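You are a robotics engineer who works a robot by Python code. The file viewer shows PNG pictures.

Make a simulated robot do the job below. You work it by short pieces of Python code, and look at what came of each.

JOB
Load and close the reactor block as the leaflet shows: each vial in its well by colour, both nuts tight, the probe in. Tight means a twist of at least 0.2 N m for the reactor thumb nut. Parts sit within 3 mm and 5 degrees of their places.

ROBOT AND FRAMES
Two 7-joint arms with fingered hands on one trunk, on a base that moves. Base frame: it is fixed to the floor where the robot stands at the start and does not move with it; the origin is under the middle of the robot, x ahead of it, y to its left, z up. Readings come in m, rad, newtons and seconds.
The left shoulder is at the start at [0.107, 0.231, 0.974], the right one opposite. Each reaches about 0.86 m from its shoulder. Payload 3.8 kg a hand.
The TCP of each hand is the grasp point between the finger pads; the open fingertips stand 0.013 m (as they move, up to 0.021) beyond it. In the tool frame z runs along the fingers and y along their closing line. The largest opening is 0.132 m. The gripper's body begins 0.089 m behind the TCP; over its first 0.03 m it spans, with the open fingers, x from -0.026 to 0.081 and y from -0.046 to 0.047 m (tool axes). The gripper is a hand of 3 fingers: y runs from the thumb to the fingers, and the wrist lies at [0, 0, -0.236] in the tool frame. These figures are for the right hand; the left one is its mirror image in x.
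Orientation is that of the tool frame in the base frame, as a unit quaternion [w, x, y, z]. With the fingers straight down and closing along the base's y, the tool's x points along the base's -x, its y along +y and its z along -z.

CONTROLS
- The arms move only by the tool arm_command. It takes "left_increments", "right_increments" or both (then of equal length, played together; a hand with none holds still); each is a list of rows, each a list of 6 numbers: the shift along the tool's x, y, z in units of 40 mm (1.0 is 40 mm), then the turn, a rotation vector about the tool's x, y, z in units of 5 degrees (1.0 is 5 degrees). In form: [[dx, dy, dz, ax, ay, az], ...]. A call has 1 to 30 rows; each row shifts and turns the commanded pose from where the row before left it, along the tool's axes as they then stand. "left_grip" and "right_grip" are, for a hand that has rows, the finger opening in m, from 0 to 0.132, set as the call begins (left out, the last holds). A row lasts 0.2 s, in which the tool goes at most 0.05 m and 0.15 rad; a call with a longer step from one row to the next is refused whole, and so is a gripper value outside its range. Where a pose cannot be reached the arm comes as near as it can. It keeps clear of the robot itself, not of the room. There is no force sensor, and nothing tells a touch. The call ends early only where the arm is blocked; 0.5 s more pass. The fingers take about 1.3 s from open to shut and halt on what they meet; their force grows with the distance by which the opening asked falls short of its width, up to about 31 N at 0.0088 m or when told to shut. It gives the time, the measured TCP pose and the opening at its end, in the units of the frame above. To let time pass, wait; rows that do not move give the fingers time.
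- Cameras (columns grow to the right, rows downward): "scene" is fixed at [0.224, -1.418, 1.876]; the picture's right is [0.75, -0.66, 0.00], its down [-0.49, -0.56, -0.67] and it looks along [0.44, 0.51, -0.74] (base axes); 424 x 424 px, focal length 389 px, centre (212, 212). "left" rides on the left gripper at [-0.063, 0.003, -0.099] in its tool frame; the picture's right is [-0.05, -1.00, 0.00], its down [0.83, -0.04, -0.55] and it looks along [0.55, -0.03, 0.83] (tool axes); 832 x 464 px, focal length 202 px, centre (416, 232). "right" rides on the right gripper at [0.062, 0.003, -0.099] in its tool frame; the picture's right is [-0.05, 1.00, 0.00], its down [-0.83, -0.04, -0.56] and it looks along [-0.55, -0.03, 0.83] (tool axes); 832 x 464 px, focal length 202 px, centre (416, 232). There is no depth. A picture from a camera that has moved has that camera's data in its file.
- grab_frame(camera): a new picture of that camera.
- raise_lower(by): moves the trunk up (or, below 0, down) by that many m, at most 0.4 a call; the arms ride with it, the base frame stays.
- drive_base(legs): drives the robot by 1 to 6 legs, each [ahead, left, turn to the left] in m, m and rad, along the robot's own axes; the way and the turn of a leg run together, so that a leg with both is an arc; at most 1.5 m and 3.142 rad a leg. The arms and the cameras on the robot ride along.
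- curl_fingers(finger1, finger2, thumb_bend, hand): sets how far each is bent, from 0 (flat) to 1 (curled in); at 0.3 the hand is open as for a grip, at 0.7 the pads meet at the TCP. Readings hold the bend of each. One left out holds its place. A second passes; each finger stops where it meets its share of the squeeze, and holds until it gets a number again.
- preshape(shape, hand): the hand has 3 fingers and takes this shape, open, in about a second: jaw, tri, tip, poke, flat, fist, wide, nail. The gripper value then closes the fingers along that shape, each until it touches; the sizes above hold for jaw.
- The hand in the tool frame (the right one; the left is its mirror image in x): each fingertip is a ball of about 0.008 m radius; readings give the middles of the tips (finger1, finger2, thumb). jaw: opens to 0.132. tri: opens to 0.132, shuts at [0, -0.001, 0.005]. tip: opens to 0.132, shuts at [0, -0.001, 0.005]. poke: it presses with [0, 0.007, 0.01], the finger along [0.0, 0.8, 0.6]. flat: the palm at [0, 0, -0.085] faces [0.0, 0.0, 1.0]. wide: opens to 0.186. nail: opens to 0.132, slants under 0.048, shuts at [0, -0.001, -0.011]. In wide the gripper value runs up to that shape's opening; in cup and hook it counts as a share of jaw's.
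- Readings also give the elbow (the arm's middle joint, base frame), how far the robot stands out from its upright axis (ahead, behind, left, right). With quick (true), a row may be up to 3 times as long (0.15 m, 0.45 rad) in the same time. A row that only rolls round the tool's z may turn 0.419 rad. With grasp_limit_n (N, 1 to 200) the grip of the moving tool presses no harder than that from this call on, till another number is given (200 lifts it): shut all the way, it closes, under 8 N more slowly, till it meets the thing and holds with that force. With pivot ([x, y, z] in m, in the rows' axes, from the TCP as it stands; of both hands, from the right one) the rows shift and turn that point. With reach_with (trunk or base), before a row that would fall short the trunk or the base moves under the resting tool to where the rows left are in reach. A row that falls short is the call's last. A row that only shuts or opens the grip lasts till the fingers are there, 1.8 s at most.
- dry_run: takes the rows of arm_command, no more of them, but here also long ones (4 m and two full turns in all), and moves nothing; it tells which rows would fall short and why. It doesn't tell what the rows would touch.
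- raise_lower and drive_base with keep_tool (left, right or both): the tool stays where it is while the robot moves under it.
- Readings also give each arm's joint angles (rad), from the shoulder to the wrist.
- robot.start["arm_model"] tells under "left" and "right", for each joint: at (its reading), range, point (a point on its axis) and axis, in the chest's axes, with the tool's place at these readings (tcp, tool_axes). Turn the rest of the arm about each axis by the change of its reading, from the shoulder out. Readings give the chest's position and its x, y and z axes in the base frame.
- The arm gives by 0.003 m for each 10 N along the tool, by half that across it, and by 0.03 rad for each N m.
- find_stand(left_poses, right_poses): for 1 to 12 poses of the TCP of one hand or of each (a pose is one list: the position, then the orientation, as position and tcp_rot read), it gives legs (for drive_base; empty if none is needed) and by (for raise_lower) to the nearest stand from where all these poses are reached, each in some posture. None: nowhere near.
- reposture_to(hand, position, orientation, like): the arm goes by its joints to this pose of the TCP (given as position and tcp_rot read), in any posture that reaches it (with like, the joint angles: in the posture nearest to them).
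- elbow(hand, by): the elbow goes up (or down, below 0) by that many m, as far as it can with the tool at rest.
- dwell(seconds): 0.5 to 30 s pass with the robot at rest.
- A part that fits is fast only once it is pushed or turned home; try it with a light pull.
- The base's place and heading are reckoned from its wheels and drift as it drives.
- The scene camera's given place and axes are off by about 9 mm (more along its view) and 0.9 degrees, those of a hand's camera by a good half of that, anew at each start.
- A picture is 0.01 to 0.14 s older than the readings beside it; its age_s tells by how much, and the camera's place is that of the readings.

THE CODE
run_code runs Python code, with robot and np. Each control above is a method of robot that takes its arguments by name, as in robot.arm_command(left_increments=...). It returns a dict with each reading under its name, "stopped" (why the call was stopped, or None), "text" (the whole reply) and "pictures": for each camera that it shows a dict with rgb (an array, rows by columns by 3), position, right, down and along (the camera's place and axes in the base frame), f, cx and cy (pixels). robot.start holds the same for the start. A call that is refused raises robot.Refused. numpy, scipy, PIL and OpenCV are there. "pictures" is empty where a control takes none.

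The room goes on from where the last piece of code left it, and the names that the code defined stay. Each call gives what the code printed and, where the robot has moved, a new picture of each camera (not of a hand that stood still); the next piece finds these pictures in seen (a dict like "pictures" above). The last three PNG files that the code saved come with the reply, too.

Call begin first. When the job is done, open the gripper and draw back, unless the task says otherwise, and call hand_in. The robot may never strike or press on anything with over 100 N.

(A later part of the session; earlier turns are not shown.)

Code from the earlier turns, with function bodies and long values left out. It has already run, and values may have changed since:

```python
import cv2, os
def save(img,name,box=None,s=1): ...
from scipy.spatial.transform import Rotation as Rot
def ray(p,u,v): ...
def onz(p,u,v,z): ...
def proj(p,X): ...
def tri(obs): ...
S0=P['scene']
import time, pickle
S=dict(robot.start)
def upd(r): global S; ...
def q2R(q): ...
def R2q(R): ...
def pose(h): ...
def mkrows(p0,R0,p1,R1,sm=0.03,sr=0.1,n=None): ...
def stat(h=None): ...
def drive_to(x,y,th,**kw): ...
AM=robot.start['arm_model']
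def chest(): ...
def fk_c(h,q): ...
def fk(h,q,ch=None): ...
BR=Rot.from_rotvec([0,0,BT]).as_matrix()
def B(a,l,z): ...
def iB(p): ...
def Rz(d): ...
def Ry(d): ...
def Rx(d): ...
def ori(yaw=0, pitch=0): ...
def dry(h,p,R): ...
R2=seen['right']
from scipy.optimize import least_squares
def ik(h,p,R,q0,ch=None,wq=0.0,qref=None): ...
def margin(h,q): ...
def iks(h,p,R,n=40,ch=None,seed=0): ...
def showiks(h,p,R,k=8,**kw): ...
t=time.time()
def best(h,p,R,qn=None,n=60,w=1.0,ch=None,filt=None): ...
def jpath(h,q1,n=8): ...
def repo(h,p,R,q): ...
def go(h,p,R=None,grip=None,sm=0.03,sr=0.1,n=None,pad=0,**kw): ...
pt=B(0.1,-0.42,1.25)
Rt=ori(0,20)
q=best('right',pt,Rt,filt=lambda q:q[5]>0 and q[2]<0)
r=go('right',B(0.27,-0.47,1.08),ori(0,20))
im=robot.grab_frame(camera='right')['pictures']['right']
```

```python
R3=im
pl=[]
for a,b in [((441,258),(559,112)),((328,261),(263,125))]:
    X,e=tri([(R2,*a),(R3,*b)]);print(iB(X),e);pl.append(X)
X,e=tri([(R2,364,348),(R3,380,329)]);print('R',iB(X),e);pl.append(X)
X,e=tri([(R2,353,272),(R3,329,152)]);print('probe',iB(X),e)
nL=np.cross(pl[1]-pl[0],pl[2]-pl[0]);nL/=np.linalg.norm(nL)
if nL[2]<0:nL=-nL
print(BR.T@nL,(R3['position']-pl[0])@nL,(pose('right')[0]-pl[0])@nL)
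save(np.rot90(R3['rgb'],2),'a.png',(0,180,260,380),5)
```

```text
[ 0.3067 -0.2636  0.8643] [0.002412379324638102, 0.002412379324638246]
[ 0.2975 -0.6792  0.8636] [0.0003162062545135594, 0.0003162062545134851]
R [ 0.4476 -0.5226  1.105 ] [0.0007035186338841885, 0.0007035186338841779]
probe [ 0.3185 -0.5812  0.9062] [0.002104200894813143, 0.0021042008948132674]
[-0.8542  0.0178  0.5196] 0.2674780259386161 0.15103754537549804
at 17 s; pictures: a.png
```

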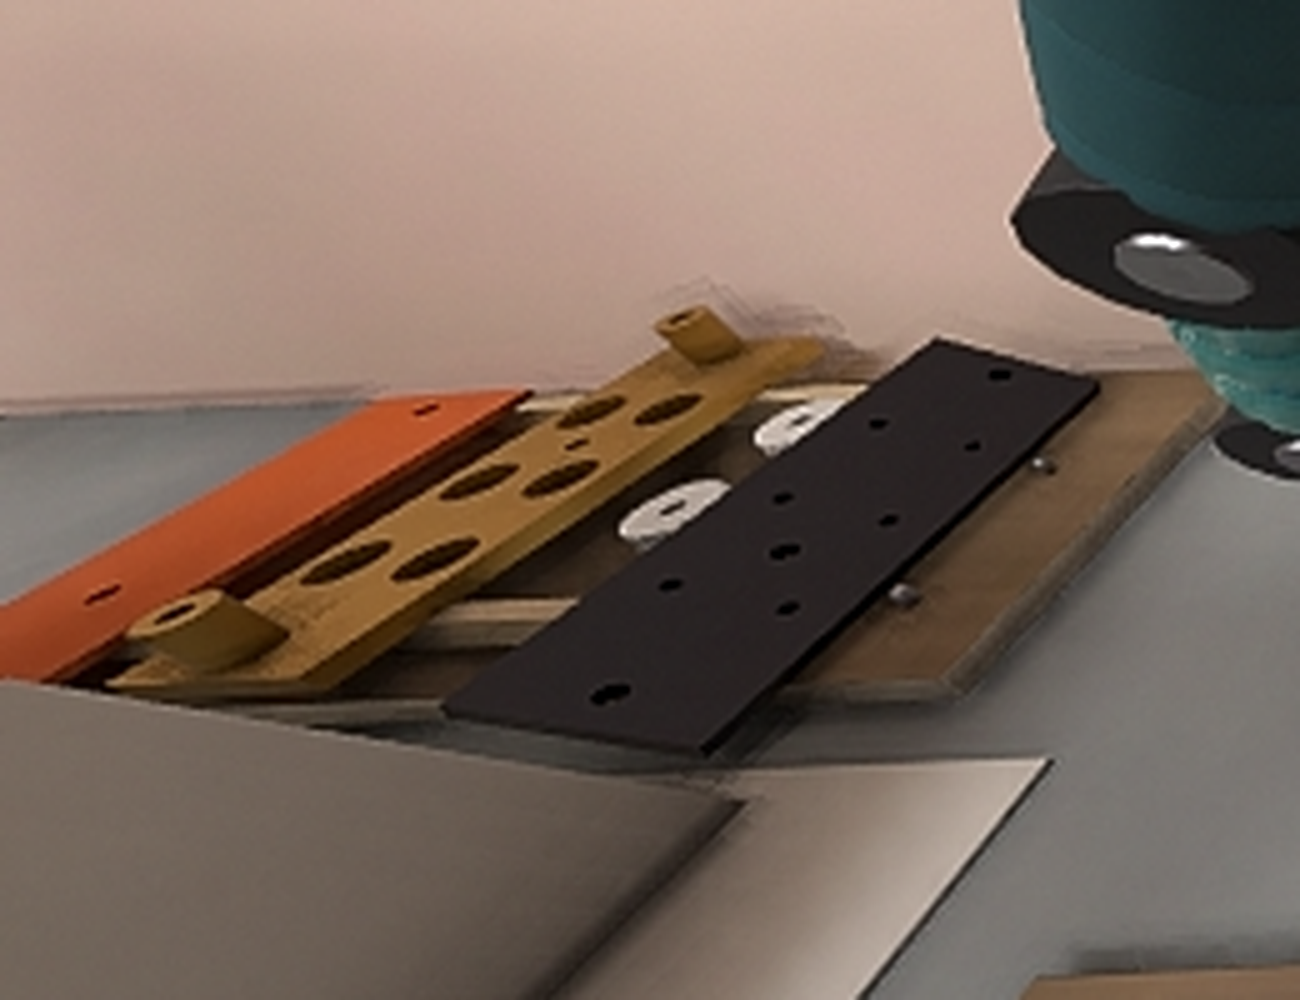

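```python
go('right',B(0.14,-0.40,1.16),ori(0,22))
b=B(-0.30,-0.08,0);drive_to(b[0],b[1],S['robot x, y, heading'][2])
def grab(c): return robot.grab_frame(camera=c)['pictures'][c]
def onplane(p,u,v,X0,n):
    o,d=ray(p,u,v);return o+d*((X0-o)@n)/(d@n)
LV=[]
def lookL(uv,d=0.05):
    X=onplane(R3,*uv,pl[0],nL)
    go('right',X+nL*d,ori(0,24));p=grab('right');LV.append(p);return p
p=lookL((420,278),0.055)
save(np.rot90(p['rgb'],2),'a.png',(216,80,616,464),3)
stat()
```

```text
[0.2573, -0.7368, -0.272]
left p [ 0.6896 -0.8182  1.2932] z [-0.0005 -0.004  -1.    ] y [ 0.2675  0.9636 -0.004 ] grip 0.1321 elb [0.6116, -0.5661, 1.3875] q [2.283, 0.672, -1.197, 1.115, -1.1, 2.019, -0.466]
right p [ 0.804  -1.2793  1.0801] z [ 0.3916 -0.1002 -0.9147] y [0.2548 0.967  0.0032] grip 0.1319 elb [0.4154, -1.215, 1.289] q [1.885, 1.133, -1.663, 1.014, -1.304, 1.166, 1.817]
t 22.7 base [0.2575, -0.737, -0.272] chest [0.25, -0.7325, 1.1764] trunk [-0.472, 0.01] out [0.696, 0.28, 0.33, 0.496]
at 23 s; pictures: scene, right, left, a.png
```

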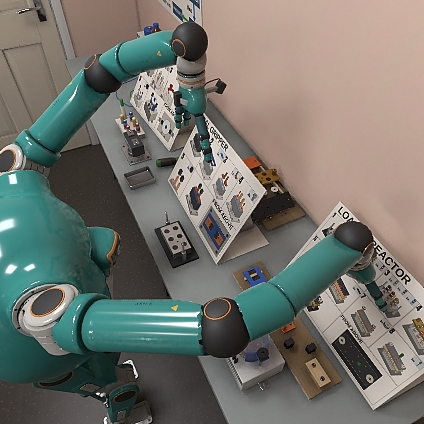

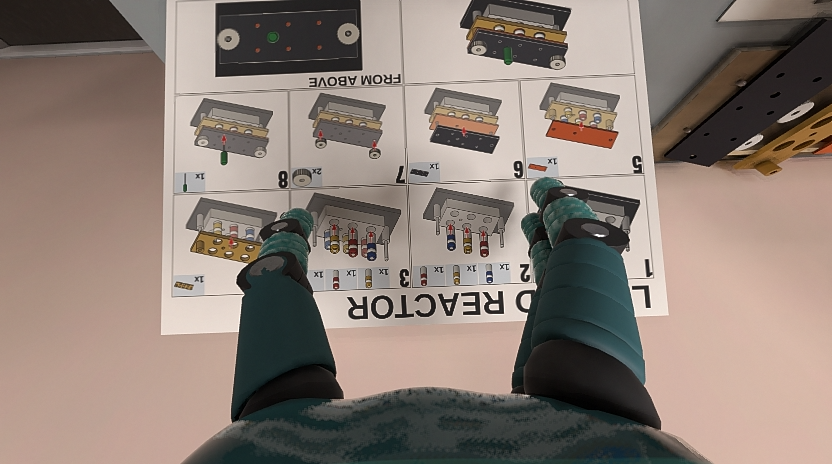

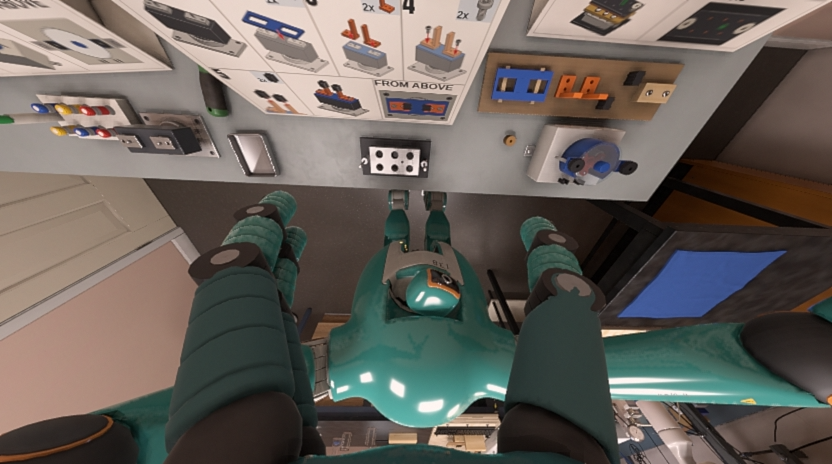

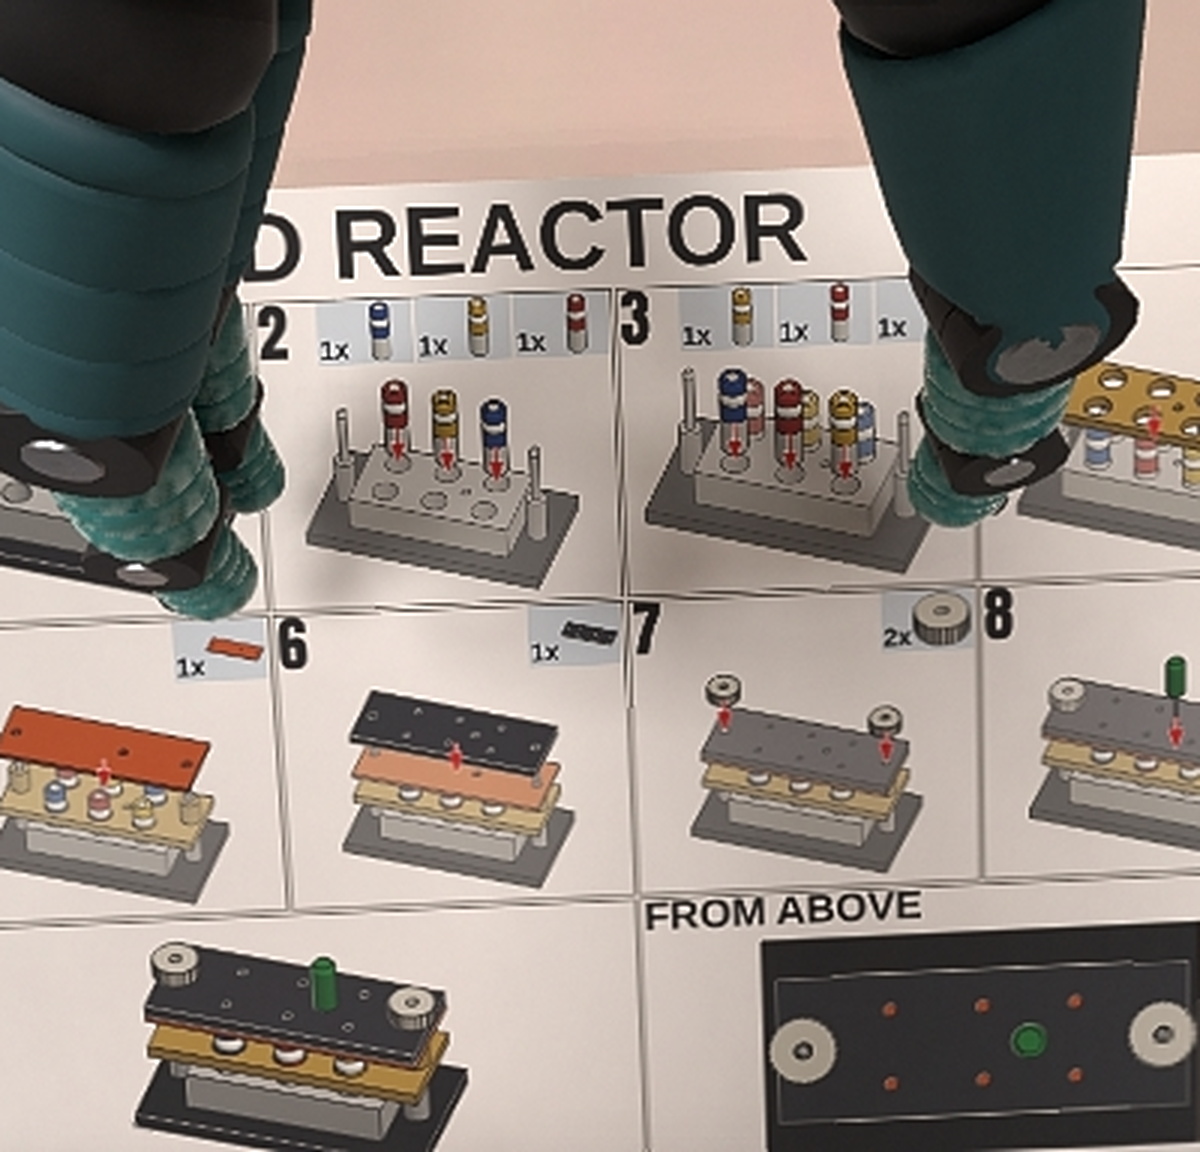

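```python
save(np.rot90(p['rgb'],2),'a.png',(180,260,680,464),3.2)
X=onplane(R3,420,345,pl[0],nL)
go('right',X+nL*0.05,ori(0,24));p=grab('right');LV.append(p)
save(np.rot90(p['rgb'],2),'b.png',(160,250,420,400),5.5)
save(np.rot90(p['rgb'],2),'c.png',(410,250,680,400),5.5)
```

```text
go err [ 0.0074 -0.0015  0.0088] deg 0.1
at 24 s; pictures: scene, right, a.png, b.png, c.png
```

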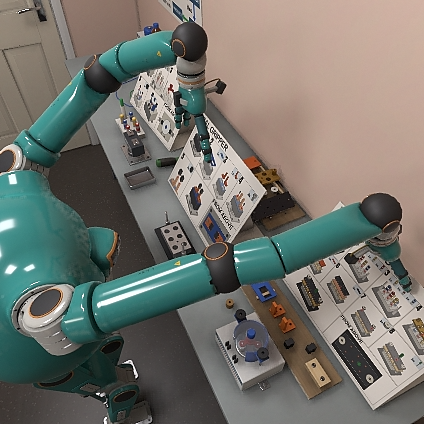

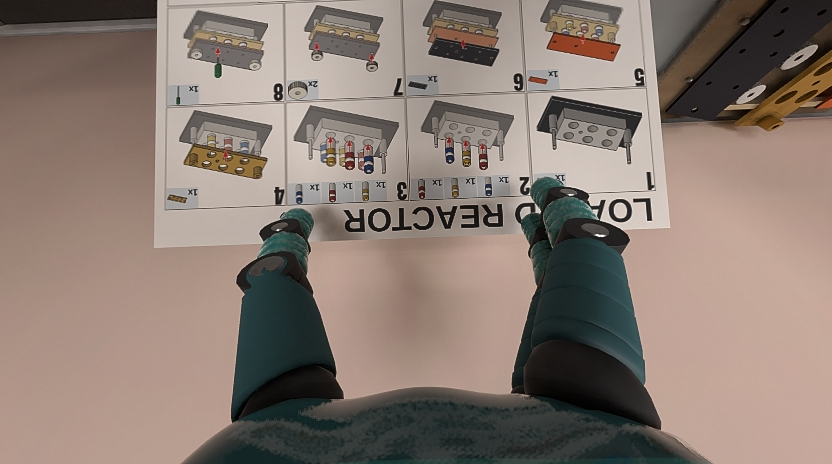

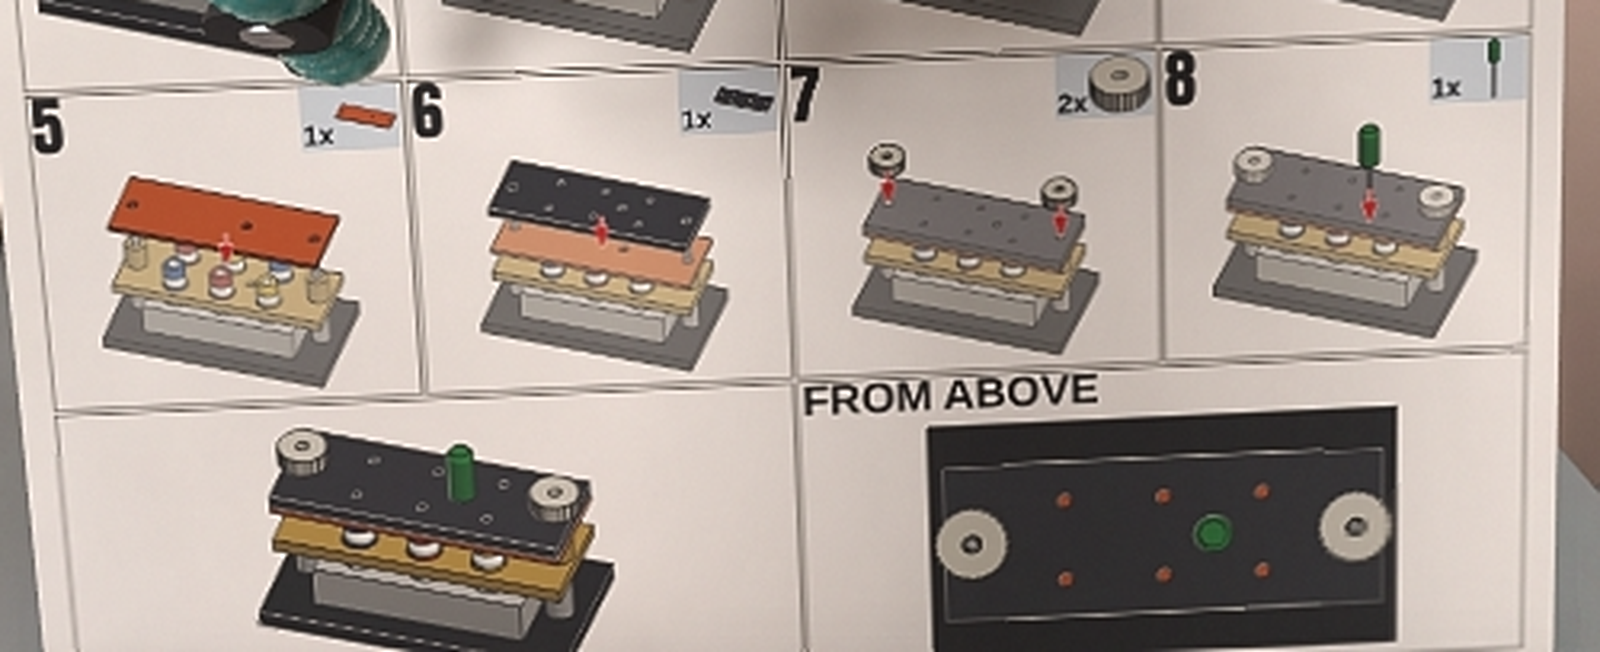

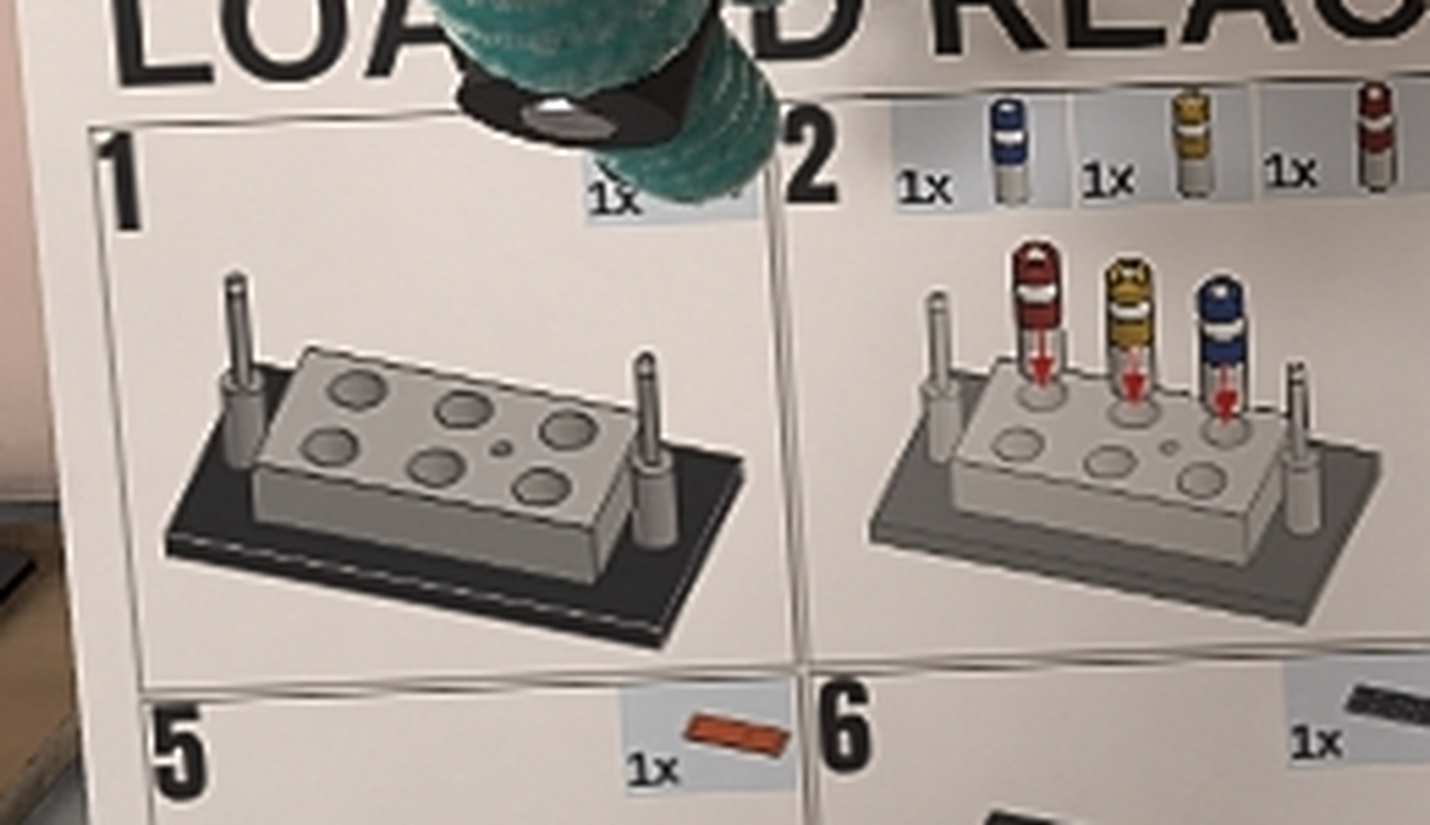

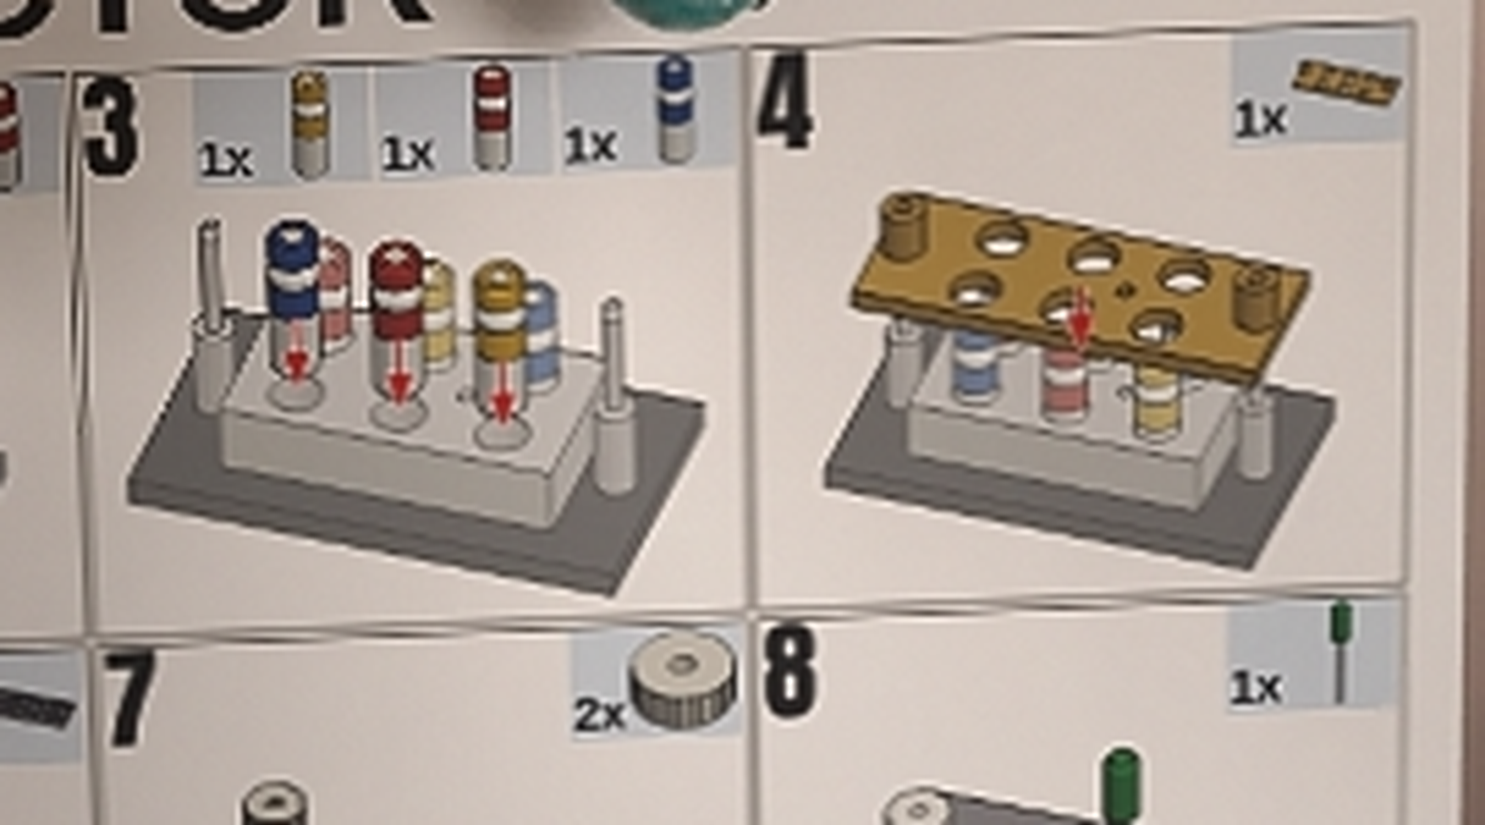

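```python
go('right',B(0.2,-0.40,1.26),ori(0,10))
pt=B(0.05,0.42,1.22);Rt=ori(180,10)
for yaw in(0,90,-90,180):
    print(yaw);showiks('left',pt,ori(yaw,0),k=5)
print(S['left_joint angles'])
```

```text
go err [-0.0002  0.0012  0.0031] deg 0.2
0
[ 0.26  2.25  0.09  1.44 -0.91  1.79 -1.52] m 0.22 elbow [-0.237  0.41   1.373] wrist [0.05  0.42  1.456]
[ 2.27  0.37  1.56  1.55 -2.09 -1.84  0.02] m 0.16 elbow [0.019 0.138 1.362] wrist [0.05  0.42  1.456]
[ 0.23  2.18  0.21  1.44 -0.98  1.85 -1.48] m 0.16 elbow [-0.233  0.421  1.359] wrist [0.05  0.42  1.456]
[ 0.19  2.15  0.29  1.44 -1.01  1.88 -1.46] m 0.13 elbow [-0.23   0.426  1.35 ] wrist [0.05  0.42  1.456]
[ 0.23  2.5  -0.19  1.44 -0.64  1.6  -1.72] m 0.07 elbow [-0.241  0.359  1.424] wrist [0.05  0.42  1.456]
90
[ 2.38  0.38  1.69  1.55 -2.19 -1.73  1.66] m 0.27 elbow [-0.001  0.133  1.391] wrist [0.05  0.42  1.456]
[ 0.27  2.27  0.06  1.44 -0.89  1.77  0.03] m 0.23 elbow [-0.238  0.407  1.378] wrist [0.05  0.42  1.456]
[ 2.3   0.37  1.6   1.55 -2.12 -1.81  1.61] m 0.19 elbow [0.014 0.136 1.37 ] wrist [0.05  0.42  1.456]
[ 0.1   2.1   0.44  1.43 -1.06  1.93  0.14] m 0.08 elbow [-0.225  0.433  1.339] wrist [0.05  0.42  1.456]
[ 2.9   0.61  2.26  1.54  0.33  1.35 -0.98] m 0.07 elbow [-0.124  0.18   1.494] wrist [0.05  0.42  1.456]
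-90
[2.62 0.44 1.95 1.55 0.7  1.53 1.85] m 0.34 elbow [-0.051  0.139  1.447] wrist [0.05  0.42  1.456]
[2.32 0.37 1.62 1.55 1.01 1.79 1.62] m 0.21 elbow [0.011 0.135 1.375] wrist [0.05  0.42  1.456]
[ 0.27  2.37 -0.07  1.44  2.36 -1.69 -0.04] m 0.19 elbow [-0.242  0.386  1.4  ] wrist [0.05  0.42  1.456]
[2.8  0.54 2.15 1.54 0.48 1.4  2.04] m 0.17 elbow [-0.097  0.16   1.48 ] wrist [0.05  0.42  1.456]
[2.84 0.57 2.19 1.54 0.42 1.38 2.09] m 0.13 elbow [-0.107  0.167  1.486] wrist [0.05  0.42  1.456]
180
[ 0.27  2.27  0.05  1.44 -0.88  1.77  1.6 ] m 0.24 elbow [-0.239  0.406  1.38 ] wrist [0.05  0.42  1.456]
[ 0.26  2.42 -0.11  1.44 -0.73  1.66  1.49] m 0.15 elbow [-0.242  0.377  1.409] wrist [0.05  0.42  1.456]
[2.24 0.37 1.53 1.55 1.07 1.87 0.  ] m 0.13 elbow [0.023 0.14  1.355] wrist [0.05  0.42  1.456]
[ 0.19  2.15  0.29  1.44 -1.01  1.88  1.68] m 0.12 elbow [-0.23   0.427  1.35 ] wrist [0.05  0.42  1.456]
[ 0.14  2.12  0.37  1.43  2.1  -1.91 -1.44] m 0.10 elbow [-0.227  0.431  1.343] wrist [0.05  0.42  1.456]
[2.297, 0.675, -1.194, 1.117, -1.098, 2.025, -0.461]
at 26 s; pictures: scene, right
```

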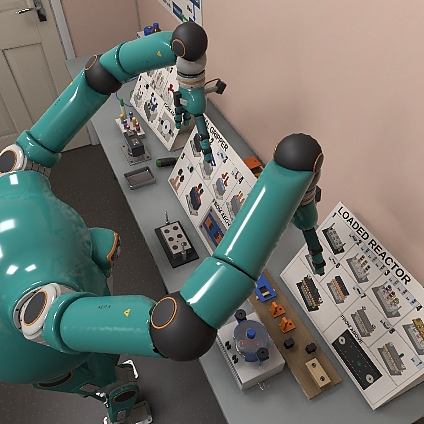

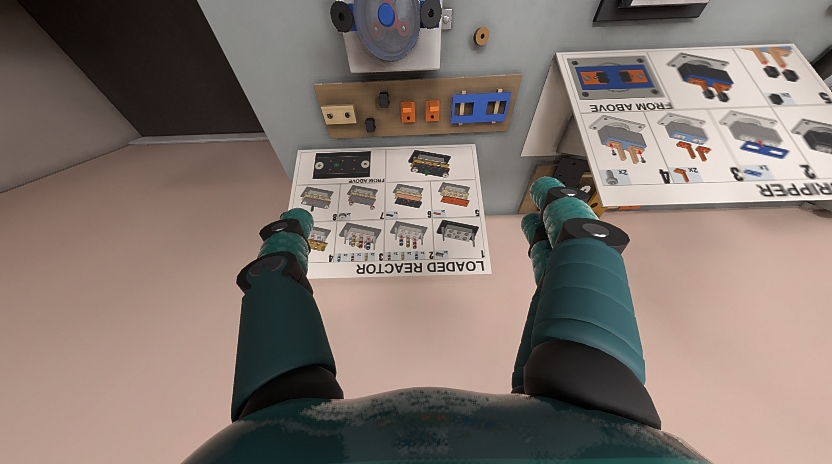

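```python
dry('left',B(0.08,0.42,1.2),ori(0,10))
go('left',B(0.08,0.42,1.2),ori(0,10));stat()
```

```text
every row is in reach
left fingertips at the last pose, as now bent (base frame): [[0.782, -0.278, 1.197], [0.759, -0.272, 1.193], [0.733, -0.419, 1.196]]
left p [ 0.7505 -0.3464  1.2008] z [ 0.1635 -0.0413 -0.9857] y [0.2547 0.967  0.0017] grip 0.1321 elb [0.4642, -0.2321, 1.3021] q [2.066, 1.908, -1.433, 1.644, -1.267, 1.829, -1.337]
right p [ 0.6591 -1.172   1.2572] z [ 0.1667 -0.0475 -0.9849] y [ 0.2532  0.9674 -0.0038] grip 0.1319 elb [0.3467, -1.2083, 1.3801] q [2.32, 1.283, -1.656, 1.319, -1.148, 1.752, 2.07]
t 30.1 base [0.2575, -0.7369, -0.272] chest [0.2481, -0.7325, 1.1772] trunk [-0.472, 0.01] out [0.525, 0.28, 0.605, 0.507]
at 30 s; pictures: scene, left
```

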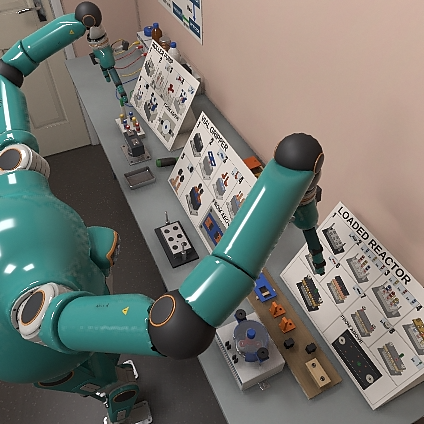

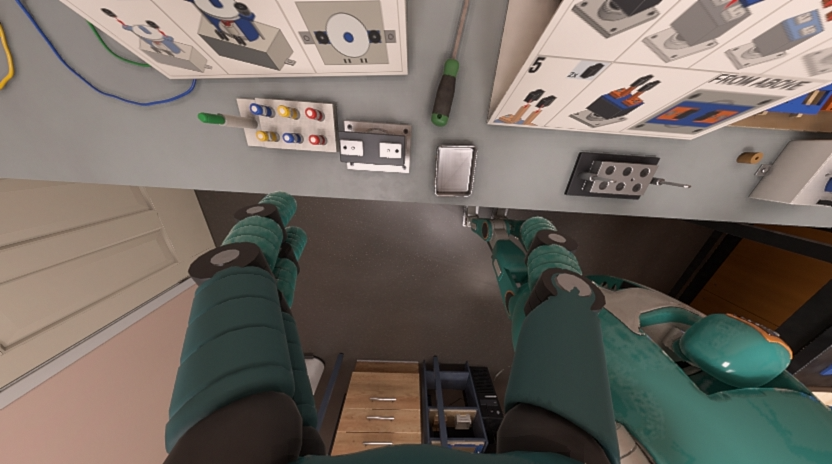

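```python
L4=seen['left']
save(L4,'a.png',(180,70,440,190),6)
for n,uv in dict(b1=(255,108),y1=(284,111),r1=(312,113),y2=(261,135),b2=(287,137),r2=(314,140)).items(): print(n,iB(onz(L4,*uv,0.91)))
print('probe',tri([(L4,200,117),(S0,303/2.5,250/2.5)]))
print(iB(tri([(L4,200,117),(S0,303/2.5,250/2.5)])[0]))
def chest_at(a,l,ch0=None):
    c,C=chest();x0,y0,_=S['robot x, y, heading'];b=B(a,l,0)
    return c+np.array([b[0]-x0,b[1]-y0,0]),C
for l in(0.1,0.2):
  ch=chest_at(-0.28,l)
  for nm,X in(('rack',B(0.14,0.69,0.93)),('block',B(0.075,-0.03,0.93))):
    print(l,nm);showiks('left',X,ori(0,0),k=3,ch=ch)
```

```text
b1 [0.1651 0.6952 0.91  ]
y1 [0.1632 0.6474 0.91  ]
r1 [0.1626 0.6004 0.91  ]
y2 [0.1238 0.6957 0.91  ]
b2 [0.1229 0.6505 0.91  ]
r2 [0.1204 0.6034 0.91  ]
probe (array([ 0.8915, -0.0734,  0.9851]), [0.004185739939953849, 0.004185739939953751])
[0.1462 0.7204 0.9851]
0.1 rack
[ 1.17  1.68 -1.27  1.35  1.83 -1.31  1.51] m 0.69 elbow [-0.147  0.644  1.235] wrist [0.14  0.69  1.166]
[ 1.17  1.68 -1.27  1.35  1.83 -1.31  1.51] m 0.69 elbow [-0.147  0.644  1.234] wrist [0.14  0.69  1.166]
[ 1.68  1.68 -1.93  1.35 -1.17  1.19 -1.68] m 0.64 elbow [-0.136  0.634  1.267] wrist [0.14  0.69  1.166]
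0.1 block
[ 1.97  0.27 -1.59  1.54 -1.34  1.25  0.07] m 0.67 elbow [0.065 0.256 1.254] wrist [ 0.075 -0.03   1.166]
[ 2.22  0.22 -1.88  1.54 -1.03  0.99 -0.05] m 0.62 elbow [0.036 0.225 1.318] wrist [ 0.075 -0.03   1.166]
[ 1.8   0.25 -1.41  1.54 -1.52  1.44  0.09] m 0.57 elbow [0.073 0.267 1.204] wrist [ 0.075 -0.03   1.166]
0.2 rack
[ 1.17  1.68 -1.2   1.67  1.74 -1.32  1.86] m 0.69 elbow [-0.146  0.743  1.236] wrist [0.14  0.69  1.166]
[ 1.12  1.67 -1.14  1.67  1.73 -1.33  1.86] m 0.68 elbow [-0.146  0.744  1.232] wrist [0.14  0.69  1.166]
[ 0.64  1.51 -0.44  1.65 -1.6   1.57 -1.27] m 0.43 elbow [-0.153  0.75   1.166] wrist [0.14  0.69  1.166]
0.2 block
[ 2.1  -0.07 -1.69  1.06 -1.11  1.24 -0.11] m 0.33 elbow [0.016 0.251 1.251] wrist [ 0.075 -0.03   1.166]
[ 1.86 -0.08 -1.35  1.06 -1.52  1.48 -0.05] m 0.32 elbow [0.031 0.265 1.191] wrist [ 0.075 -0.03   1.166]
[ 2.33 -0.13 -2.01  1.05 -0.64  1.05 -0.29] m 0.27 elbow [-0.019  0.223  1.295] wrist [ 0.075 -0.03   1.166]
at 30 s; pictures: a.png
```

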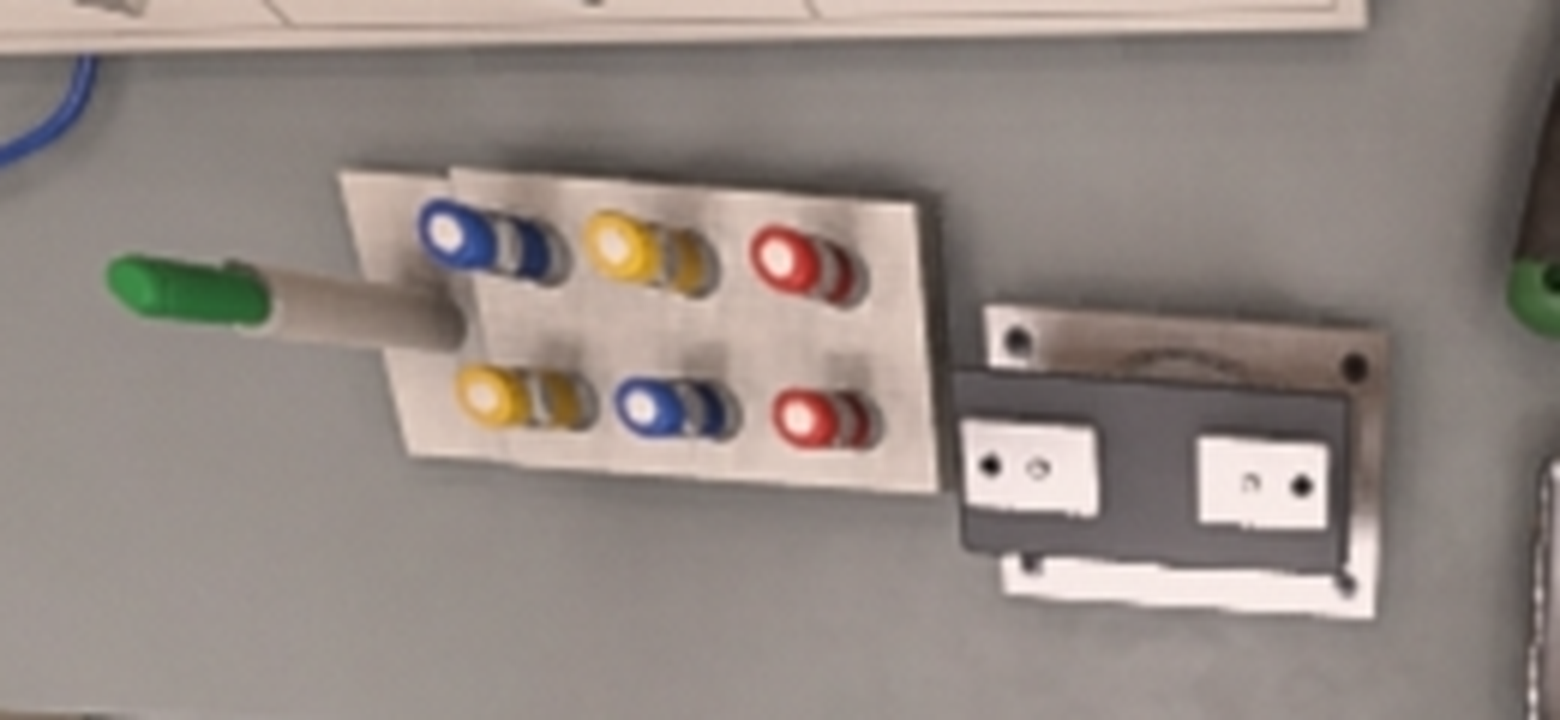

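```python
go('right',B(0.05,-0.45,1.22),ori(0,5))
b=B(-0.28,0.13,0);drive_to(b[0],b[1],S['robot x, y, heading'][2])
go('left',B(0.06,0.3,1.12),ori(0,5))
go('left',B(0.06,0.0,1.04),ori(0,0))
stat()
```

```text
[0.329, -0.5298, -0.273]
  go err [ 0.0028 -0.0003  0.0012] deg 0.4
left p [ 0.6224 -0.7473  1.0388] z [-0.0057  0.0027 -1.    ] y [0.2519 0.9677 0.0012] grip 0.1321 elb [0.686, -0.4603, 1.3172] q [2.142, 0.351, -1.477, 1.562, -1.159, 1.386, 0.049]
right p [ 0.5721 -0.9791  1.2195] z [ 0.0883 -0.0175 -0.9959] y [0.2558 0.9667 0.0057] grip 0.1319 elb [0.2883, -1.0617, 1.3358] q [2.351, 1.73, -1.595, 1.871, -1.072, 1.855, 2.22]
t 39.9 base [0.3289, -0.5301, -0.273] chest [0.3199, -0.5303, 1.1772] trunk [-0.473, 0.009] out [0.43, 0.28, 0.306, 0.592]
at 40 s; pictures: scene, right, left
```

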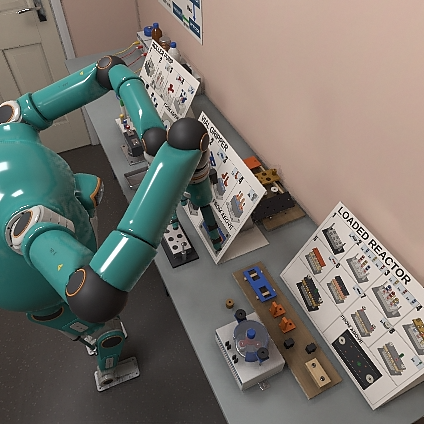

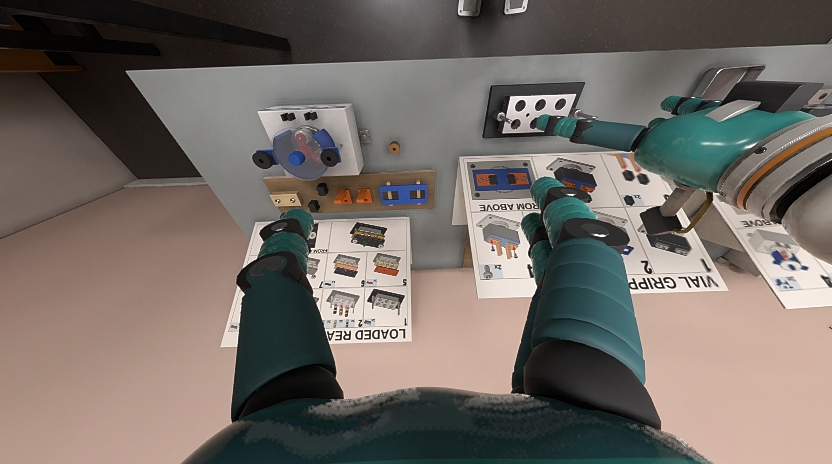

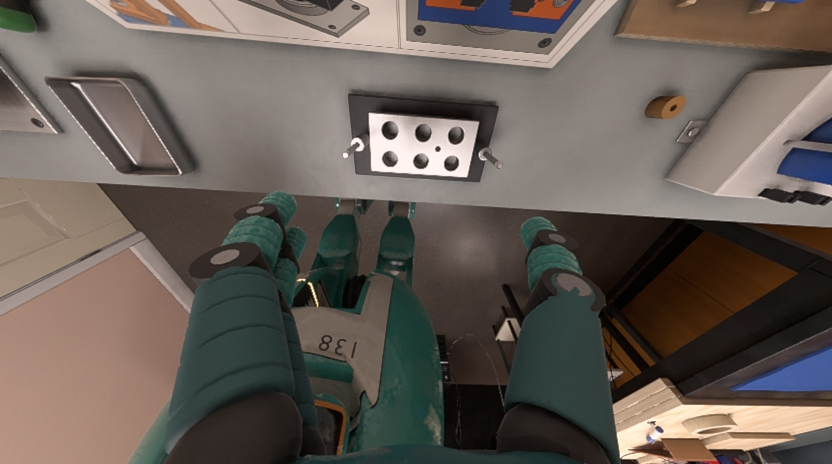

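```python
def shot(c):
    r=robot.grab_frame(camera=c);p=dict(r['pictures'][c]);p['cam']=c
    for k in r:
        if k!='pictures' and k in S: S[k]=r[k]
    if c!='scene': p['tp'],p['tR']=pose(c)
    return p
print(robot.grab_frame(camera='left')['text'])
CV=[]
for a,l,z,yaw,pit in [(0.06,0,0.98,0,0),(0.07,0.0,0.98,50,0),(0.07,0,0.98,100,0),(0.07,0,0.985,140,0),(0.07,0.04,1.03,60,0),(0.04,-0.02,0.99,0,15),(0.07,0,0.98,-50,0),(0.07,0,0.98,-100,0),(0.07,0.0,0.985,-140,0),(0.07,-0.03,1.03,-60,0)]:
    go('left',B(a,l,z),ori(yaw,pit),sr=0.14);CV.append(shot('left'));print(S['left_joint angles'])
def mont(ims,name,cols=3,s=1):
    ims=[np.asarray(i['rgb'] if isinstance(i,dict) else i) for i in ims]
    h=max(i.shape[0] for i in ims);w=max(i.shape[1] for i in ims)
    rows=(len(ims)+cols-1)//cols;M=np.zeros((rows*h,cols*w,3),np.uint8)
    for k,i in enumerate(ims): M[(k//cols)*h:(k//cols)*h+i.shape[0],(k%cols)*w:(k%cols)*w+i.shape[1]]=i
    save(M,name,None,s)
mont([p['rgb'][0:280,250:590] for p in CV],'a.png',4,1.2)
```

```text
taken
  go err [-0.0024  0.0014 -0.0007] deg 0.3
[2.061, 0.311, -1.548, 1.588, -1.257, 1.292, 0.082]
[2.142, 0.307, -1.648, 1.56, -1.157, 1.216, 0.887]
  go err [ 0.0019 -0.0003  0.0015] deg 0.3
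[2.227, 0.295, -1.747, 1.56, -1.047, 1.124, 1.721]
[2.33, 0.279, -1.852, 1.557, -0.911, 1.04, 2.34]
[2.199, 0.469, -1.613, 1.682, -1.103, 1.262, 1.042]
[2.239, 0.23, -1.6, 1.742, -1.422, 1.23, 0.377]
[2.019, 0.314, -1.504, 1.566, -1.292, 1.34, -0.799]
[1.974, 0.305, -1.45, 1.567, -1.349, 1.395, -1.663]
  go err [-0.0018  0.0008  0.0009] deg 0.3
[1.937, 0.302, -1.396, 1.557, -1.379, 1.449, -2.354]
[2.105, 0.248, -1.435, 1.426, -1.218, 1.438, -1.014]
at 58 s; pictures: scene, left, a.png
```

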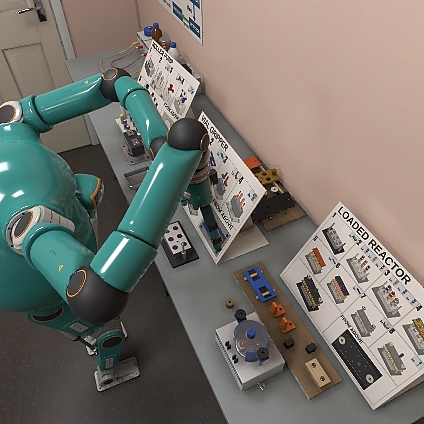

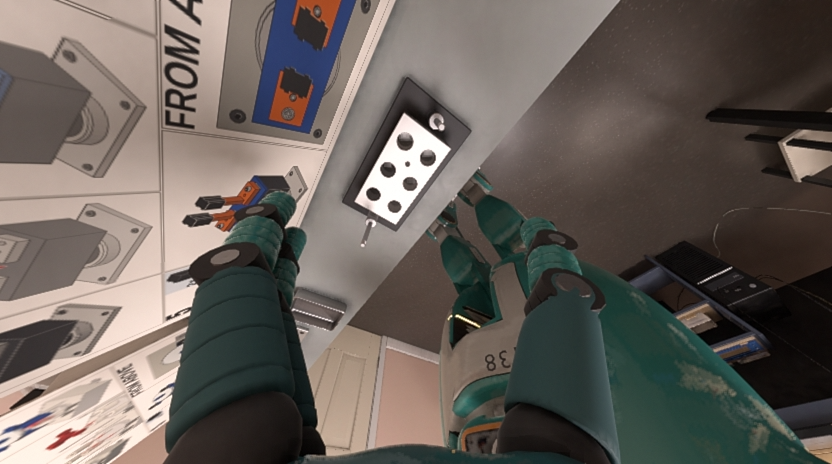

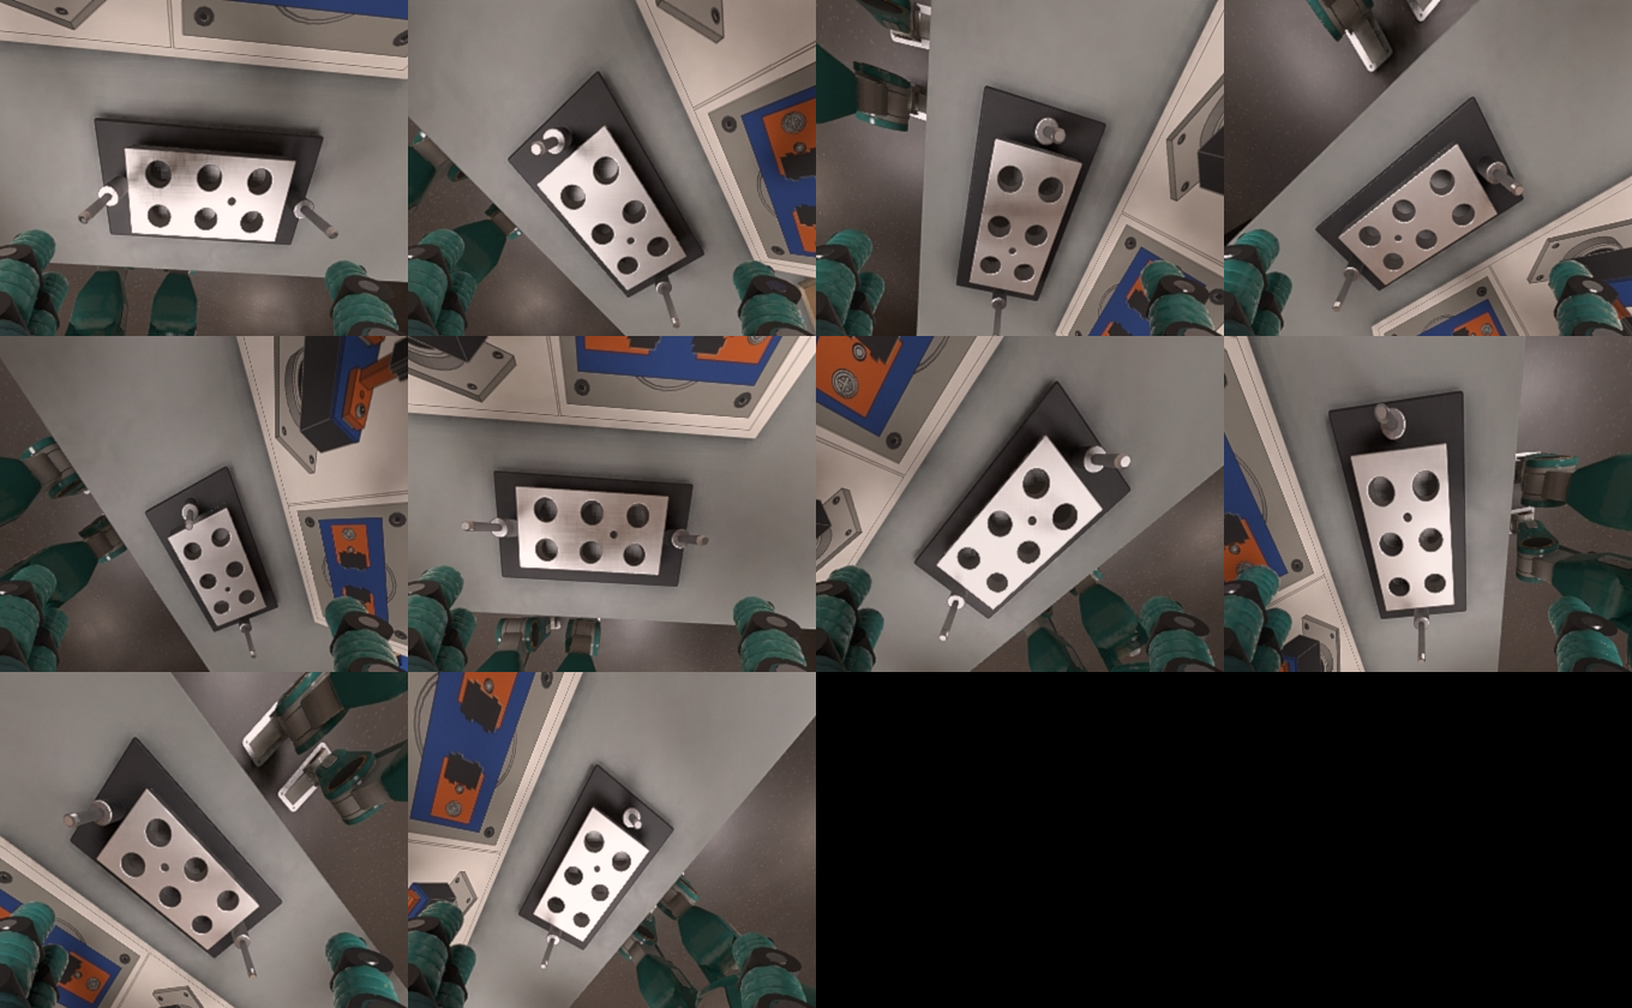

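```python
def camR(p): return np.stack([p['right'],p['down'],p['along']],1)
CAL={'left':np.zeros(6),'right':np.zeros(6)}
def cal(p,x=None):
    x=CAL[p['cam']] if x is None else x
    Rc=camR(p);q=dict(p)
    q['position']=np.array(p['position'])+Rc@x[:3]
    R2_=Rc@Rot.from_rotvec(x[3:6]).as_matrix()
    q['right'],q['down'],q['along']=R2_[:,0],R2_[:,1],R2_[:,2]
    if len(x)>6: q['f']=p['f']*(1+x[6])
    return q
def ortho(p,C,Rm,w,h,res=0.00025):
    # image: right = -Rm[:,1], up = Rm[:,0]
    nx,ny=int(w/res),int(h/res)
    u=(np.arange(nx)-(nx-1)/2)*res;v=(np.arange(ny)-(ny-1)/2)*res
    U,V=np.meshgrid(u,v)
    X=C-U[...,None]*Rm[:,1]-V[...,None]*Rm[:,0]
    uv=proj(p,X).astype(np.float32)-0.5
    return cv2.remap(np.ascontiguousarray(p['rgb']).astype(np.uint8),uv[...,0],uv[...,1],cv2.INTER_CUBIC),X
def edgepts(p,C,r,Rm=np.eye(3),sign=1,win=0.003,n=36,ch=None):
    g=p['rgb'].astype(np.float32);g=g.mean(2) if ch is None else g@np.array(ch,np.float32)
    th=np.linspace(0,2*np.pi,n,endpoint=False);rr=np.linspace(max(r-win,0.0002),r+win,61)
    D=np.cos(th)[:,None]*Rm[:,0]+np.sin(th)[:,None]*Rm[:,1]
    X=C+D[:,None,:]*rr[None,:,None]
    uv=proj(p,X).astype(np.float32)-0.5
    I=cv2.remap(g,uv[...,0],uv[...,1],cv2.INTER_CUBIC)
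    G=sign*np.gradient(cv2.GaussianBlur(I,(9,1),1.5),axis=1)
    k=G[:,2:-2].argmax(1)+2
    return np.array([X[i,k[i]] for i in range(n)]),G[np.arange(n),k]
def fitcirc(P_,C,Rm,r0=None,w=None):
    xy=(P_-C)@Rm[:,:2]
    f=lambda c:np.linalg.norm(xy-c[:2],axis=1)-(c[2] if r0 is None else r0)
    s=least_squares(f,[0,0,np.linalg.norm(xy,axis=1).mean()],loss='cauchy',f_scale=0.0002)
    return C+Rm[:,:2]@s.x[:2],(s.x[2] if r0 is None else r0),float(np.median(np.abs(s.fun)))
def circ(p,C,r,Rm=np.eye(3),sign=1,wins=(0.004,0.002,0.0012),ch=None,fix=False):
    r0=r
    for win in wins:
        E,g=edgepts(p,C,r,Rm,sign,win,ch=ch)
        ok=g>0.25*np.median(g)
        C,r,e=fitcirc(E[ok],C,Rm,r0 if fix else None)
    return C,r,e
mont([ortho(p,B(0.075,0,0.88),BR,0.2,0.12,0.0005)[0] for p in CV],'a.png',4)
X,e=tri([(CV[0],250+232/1.2,201/1.2),(CV[2],250+(1012-816)/1.2,251/1.2),(CV[7],250+(1407-1224)/1.2,(517-336)/1.2),(CV[8],250+165/1.2,(867-672)/1.2)]);print(iB(X),e)
```

```text
[ 0.0757 -0.0262  0.9035] [0.0017344921368461794, 0.002872345173388716, 0.0018546592120978218, 0.0016897951272252106]
at 58 s; pictures: a.png
```

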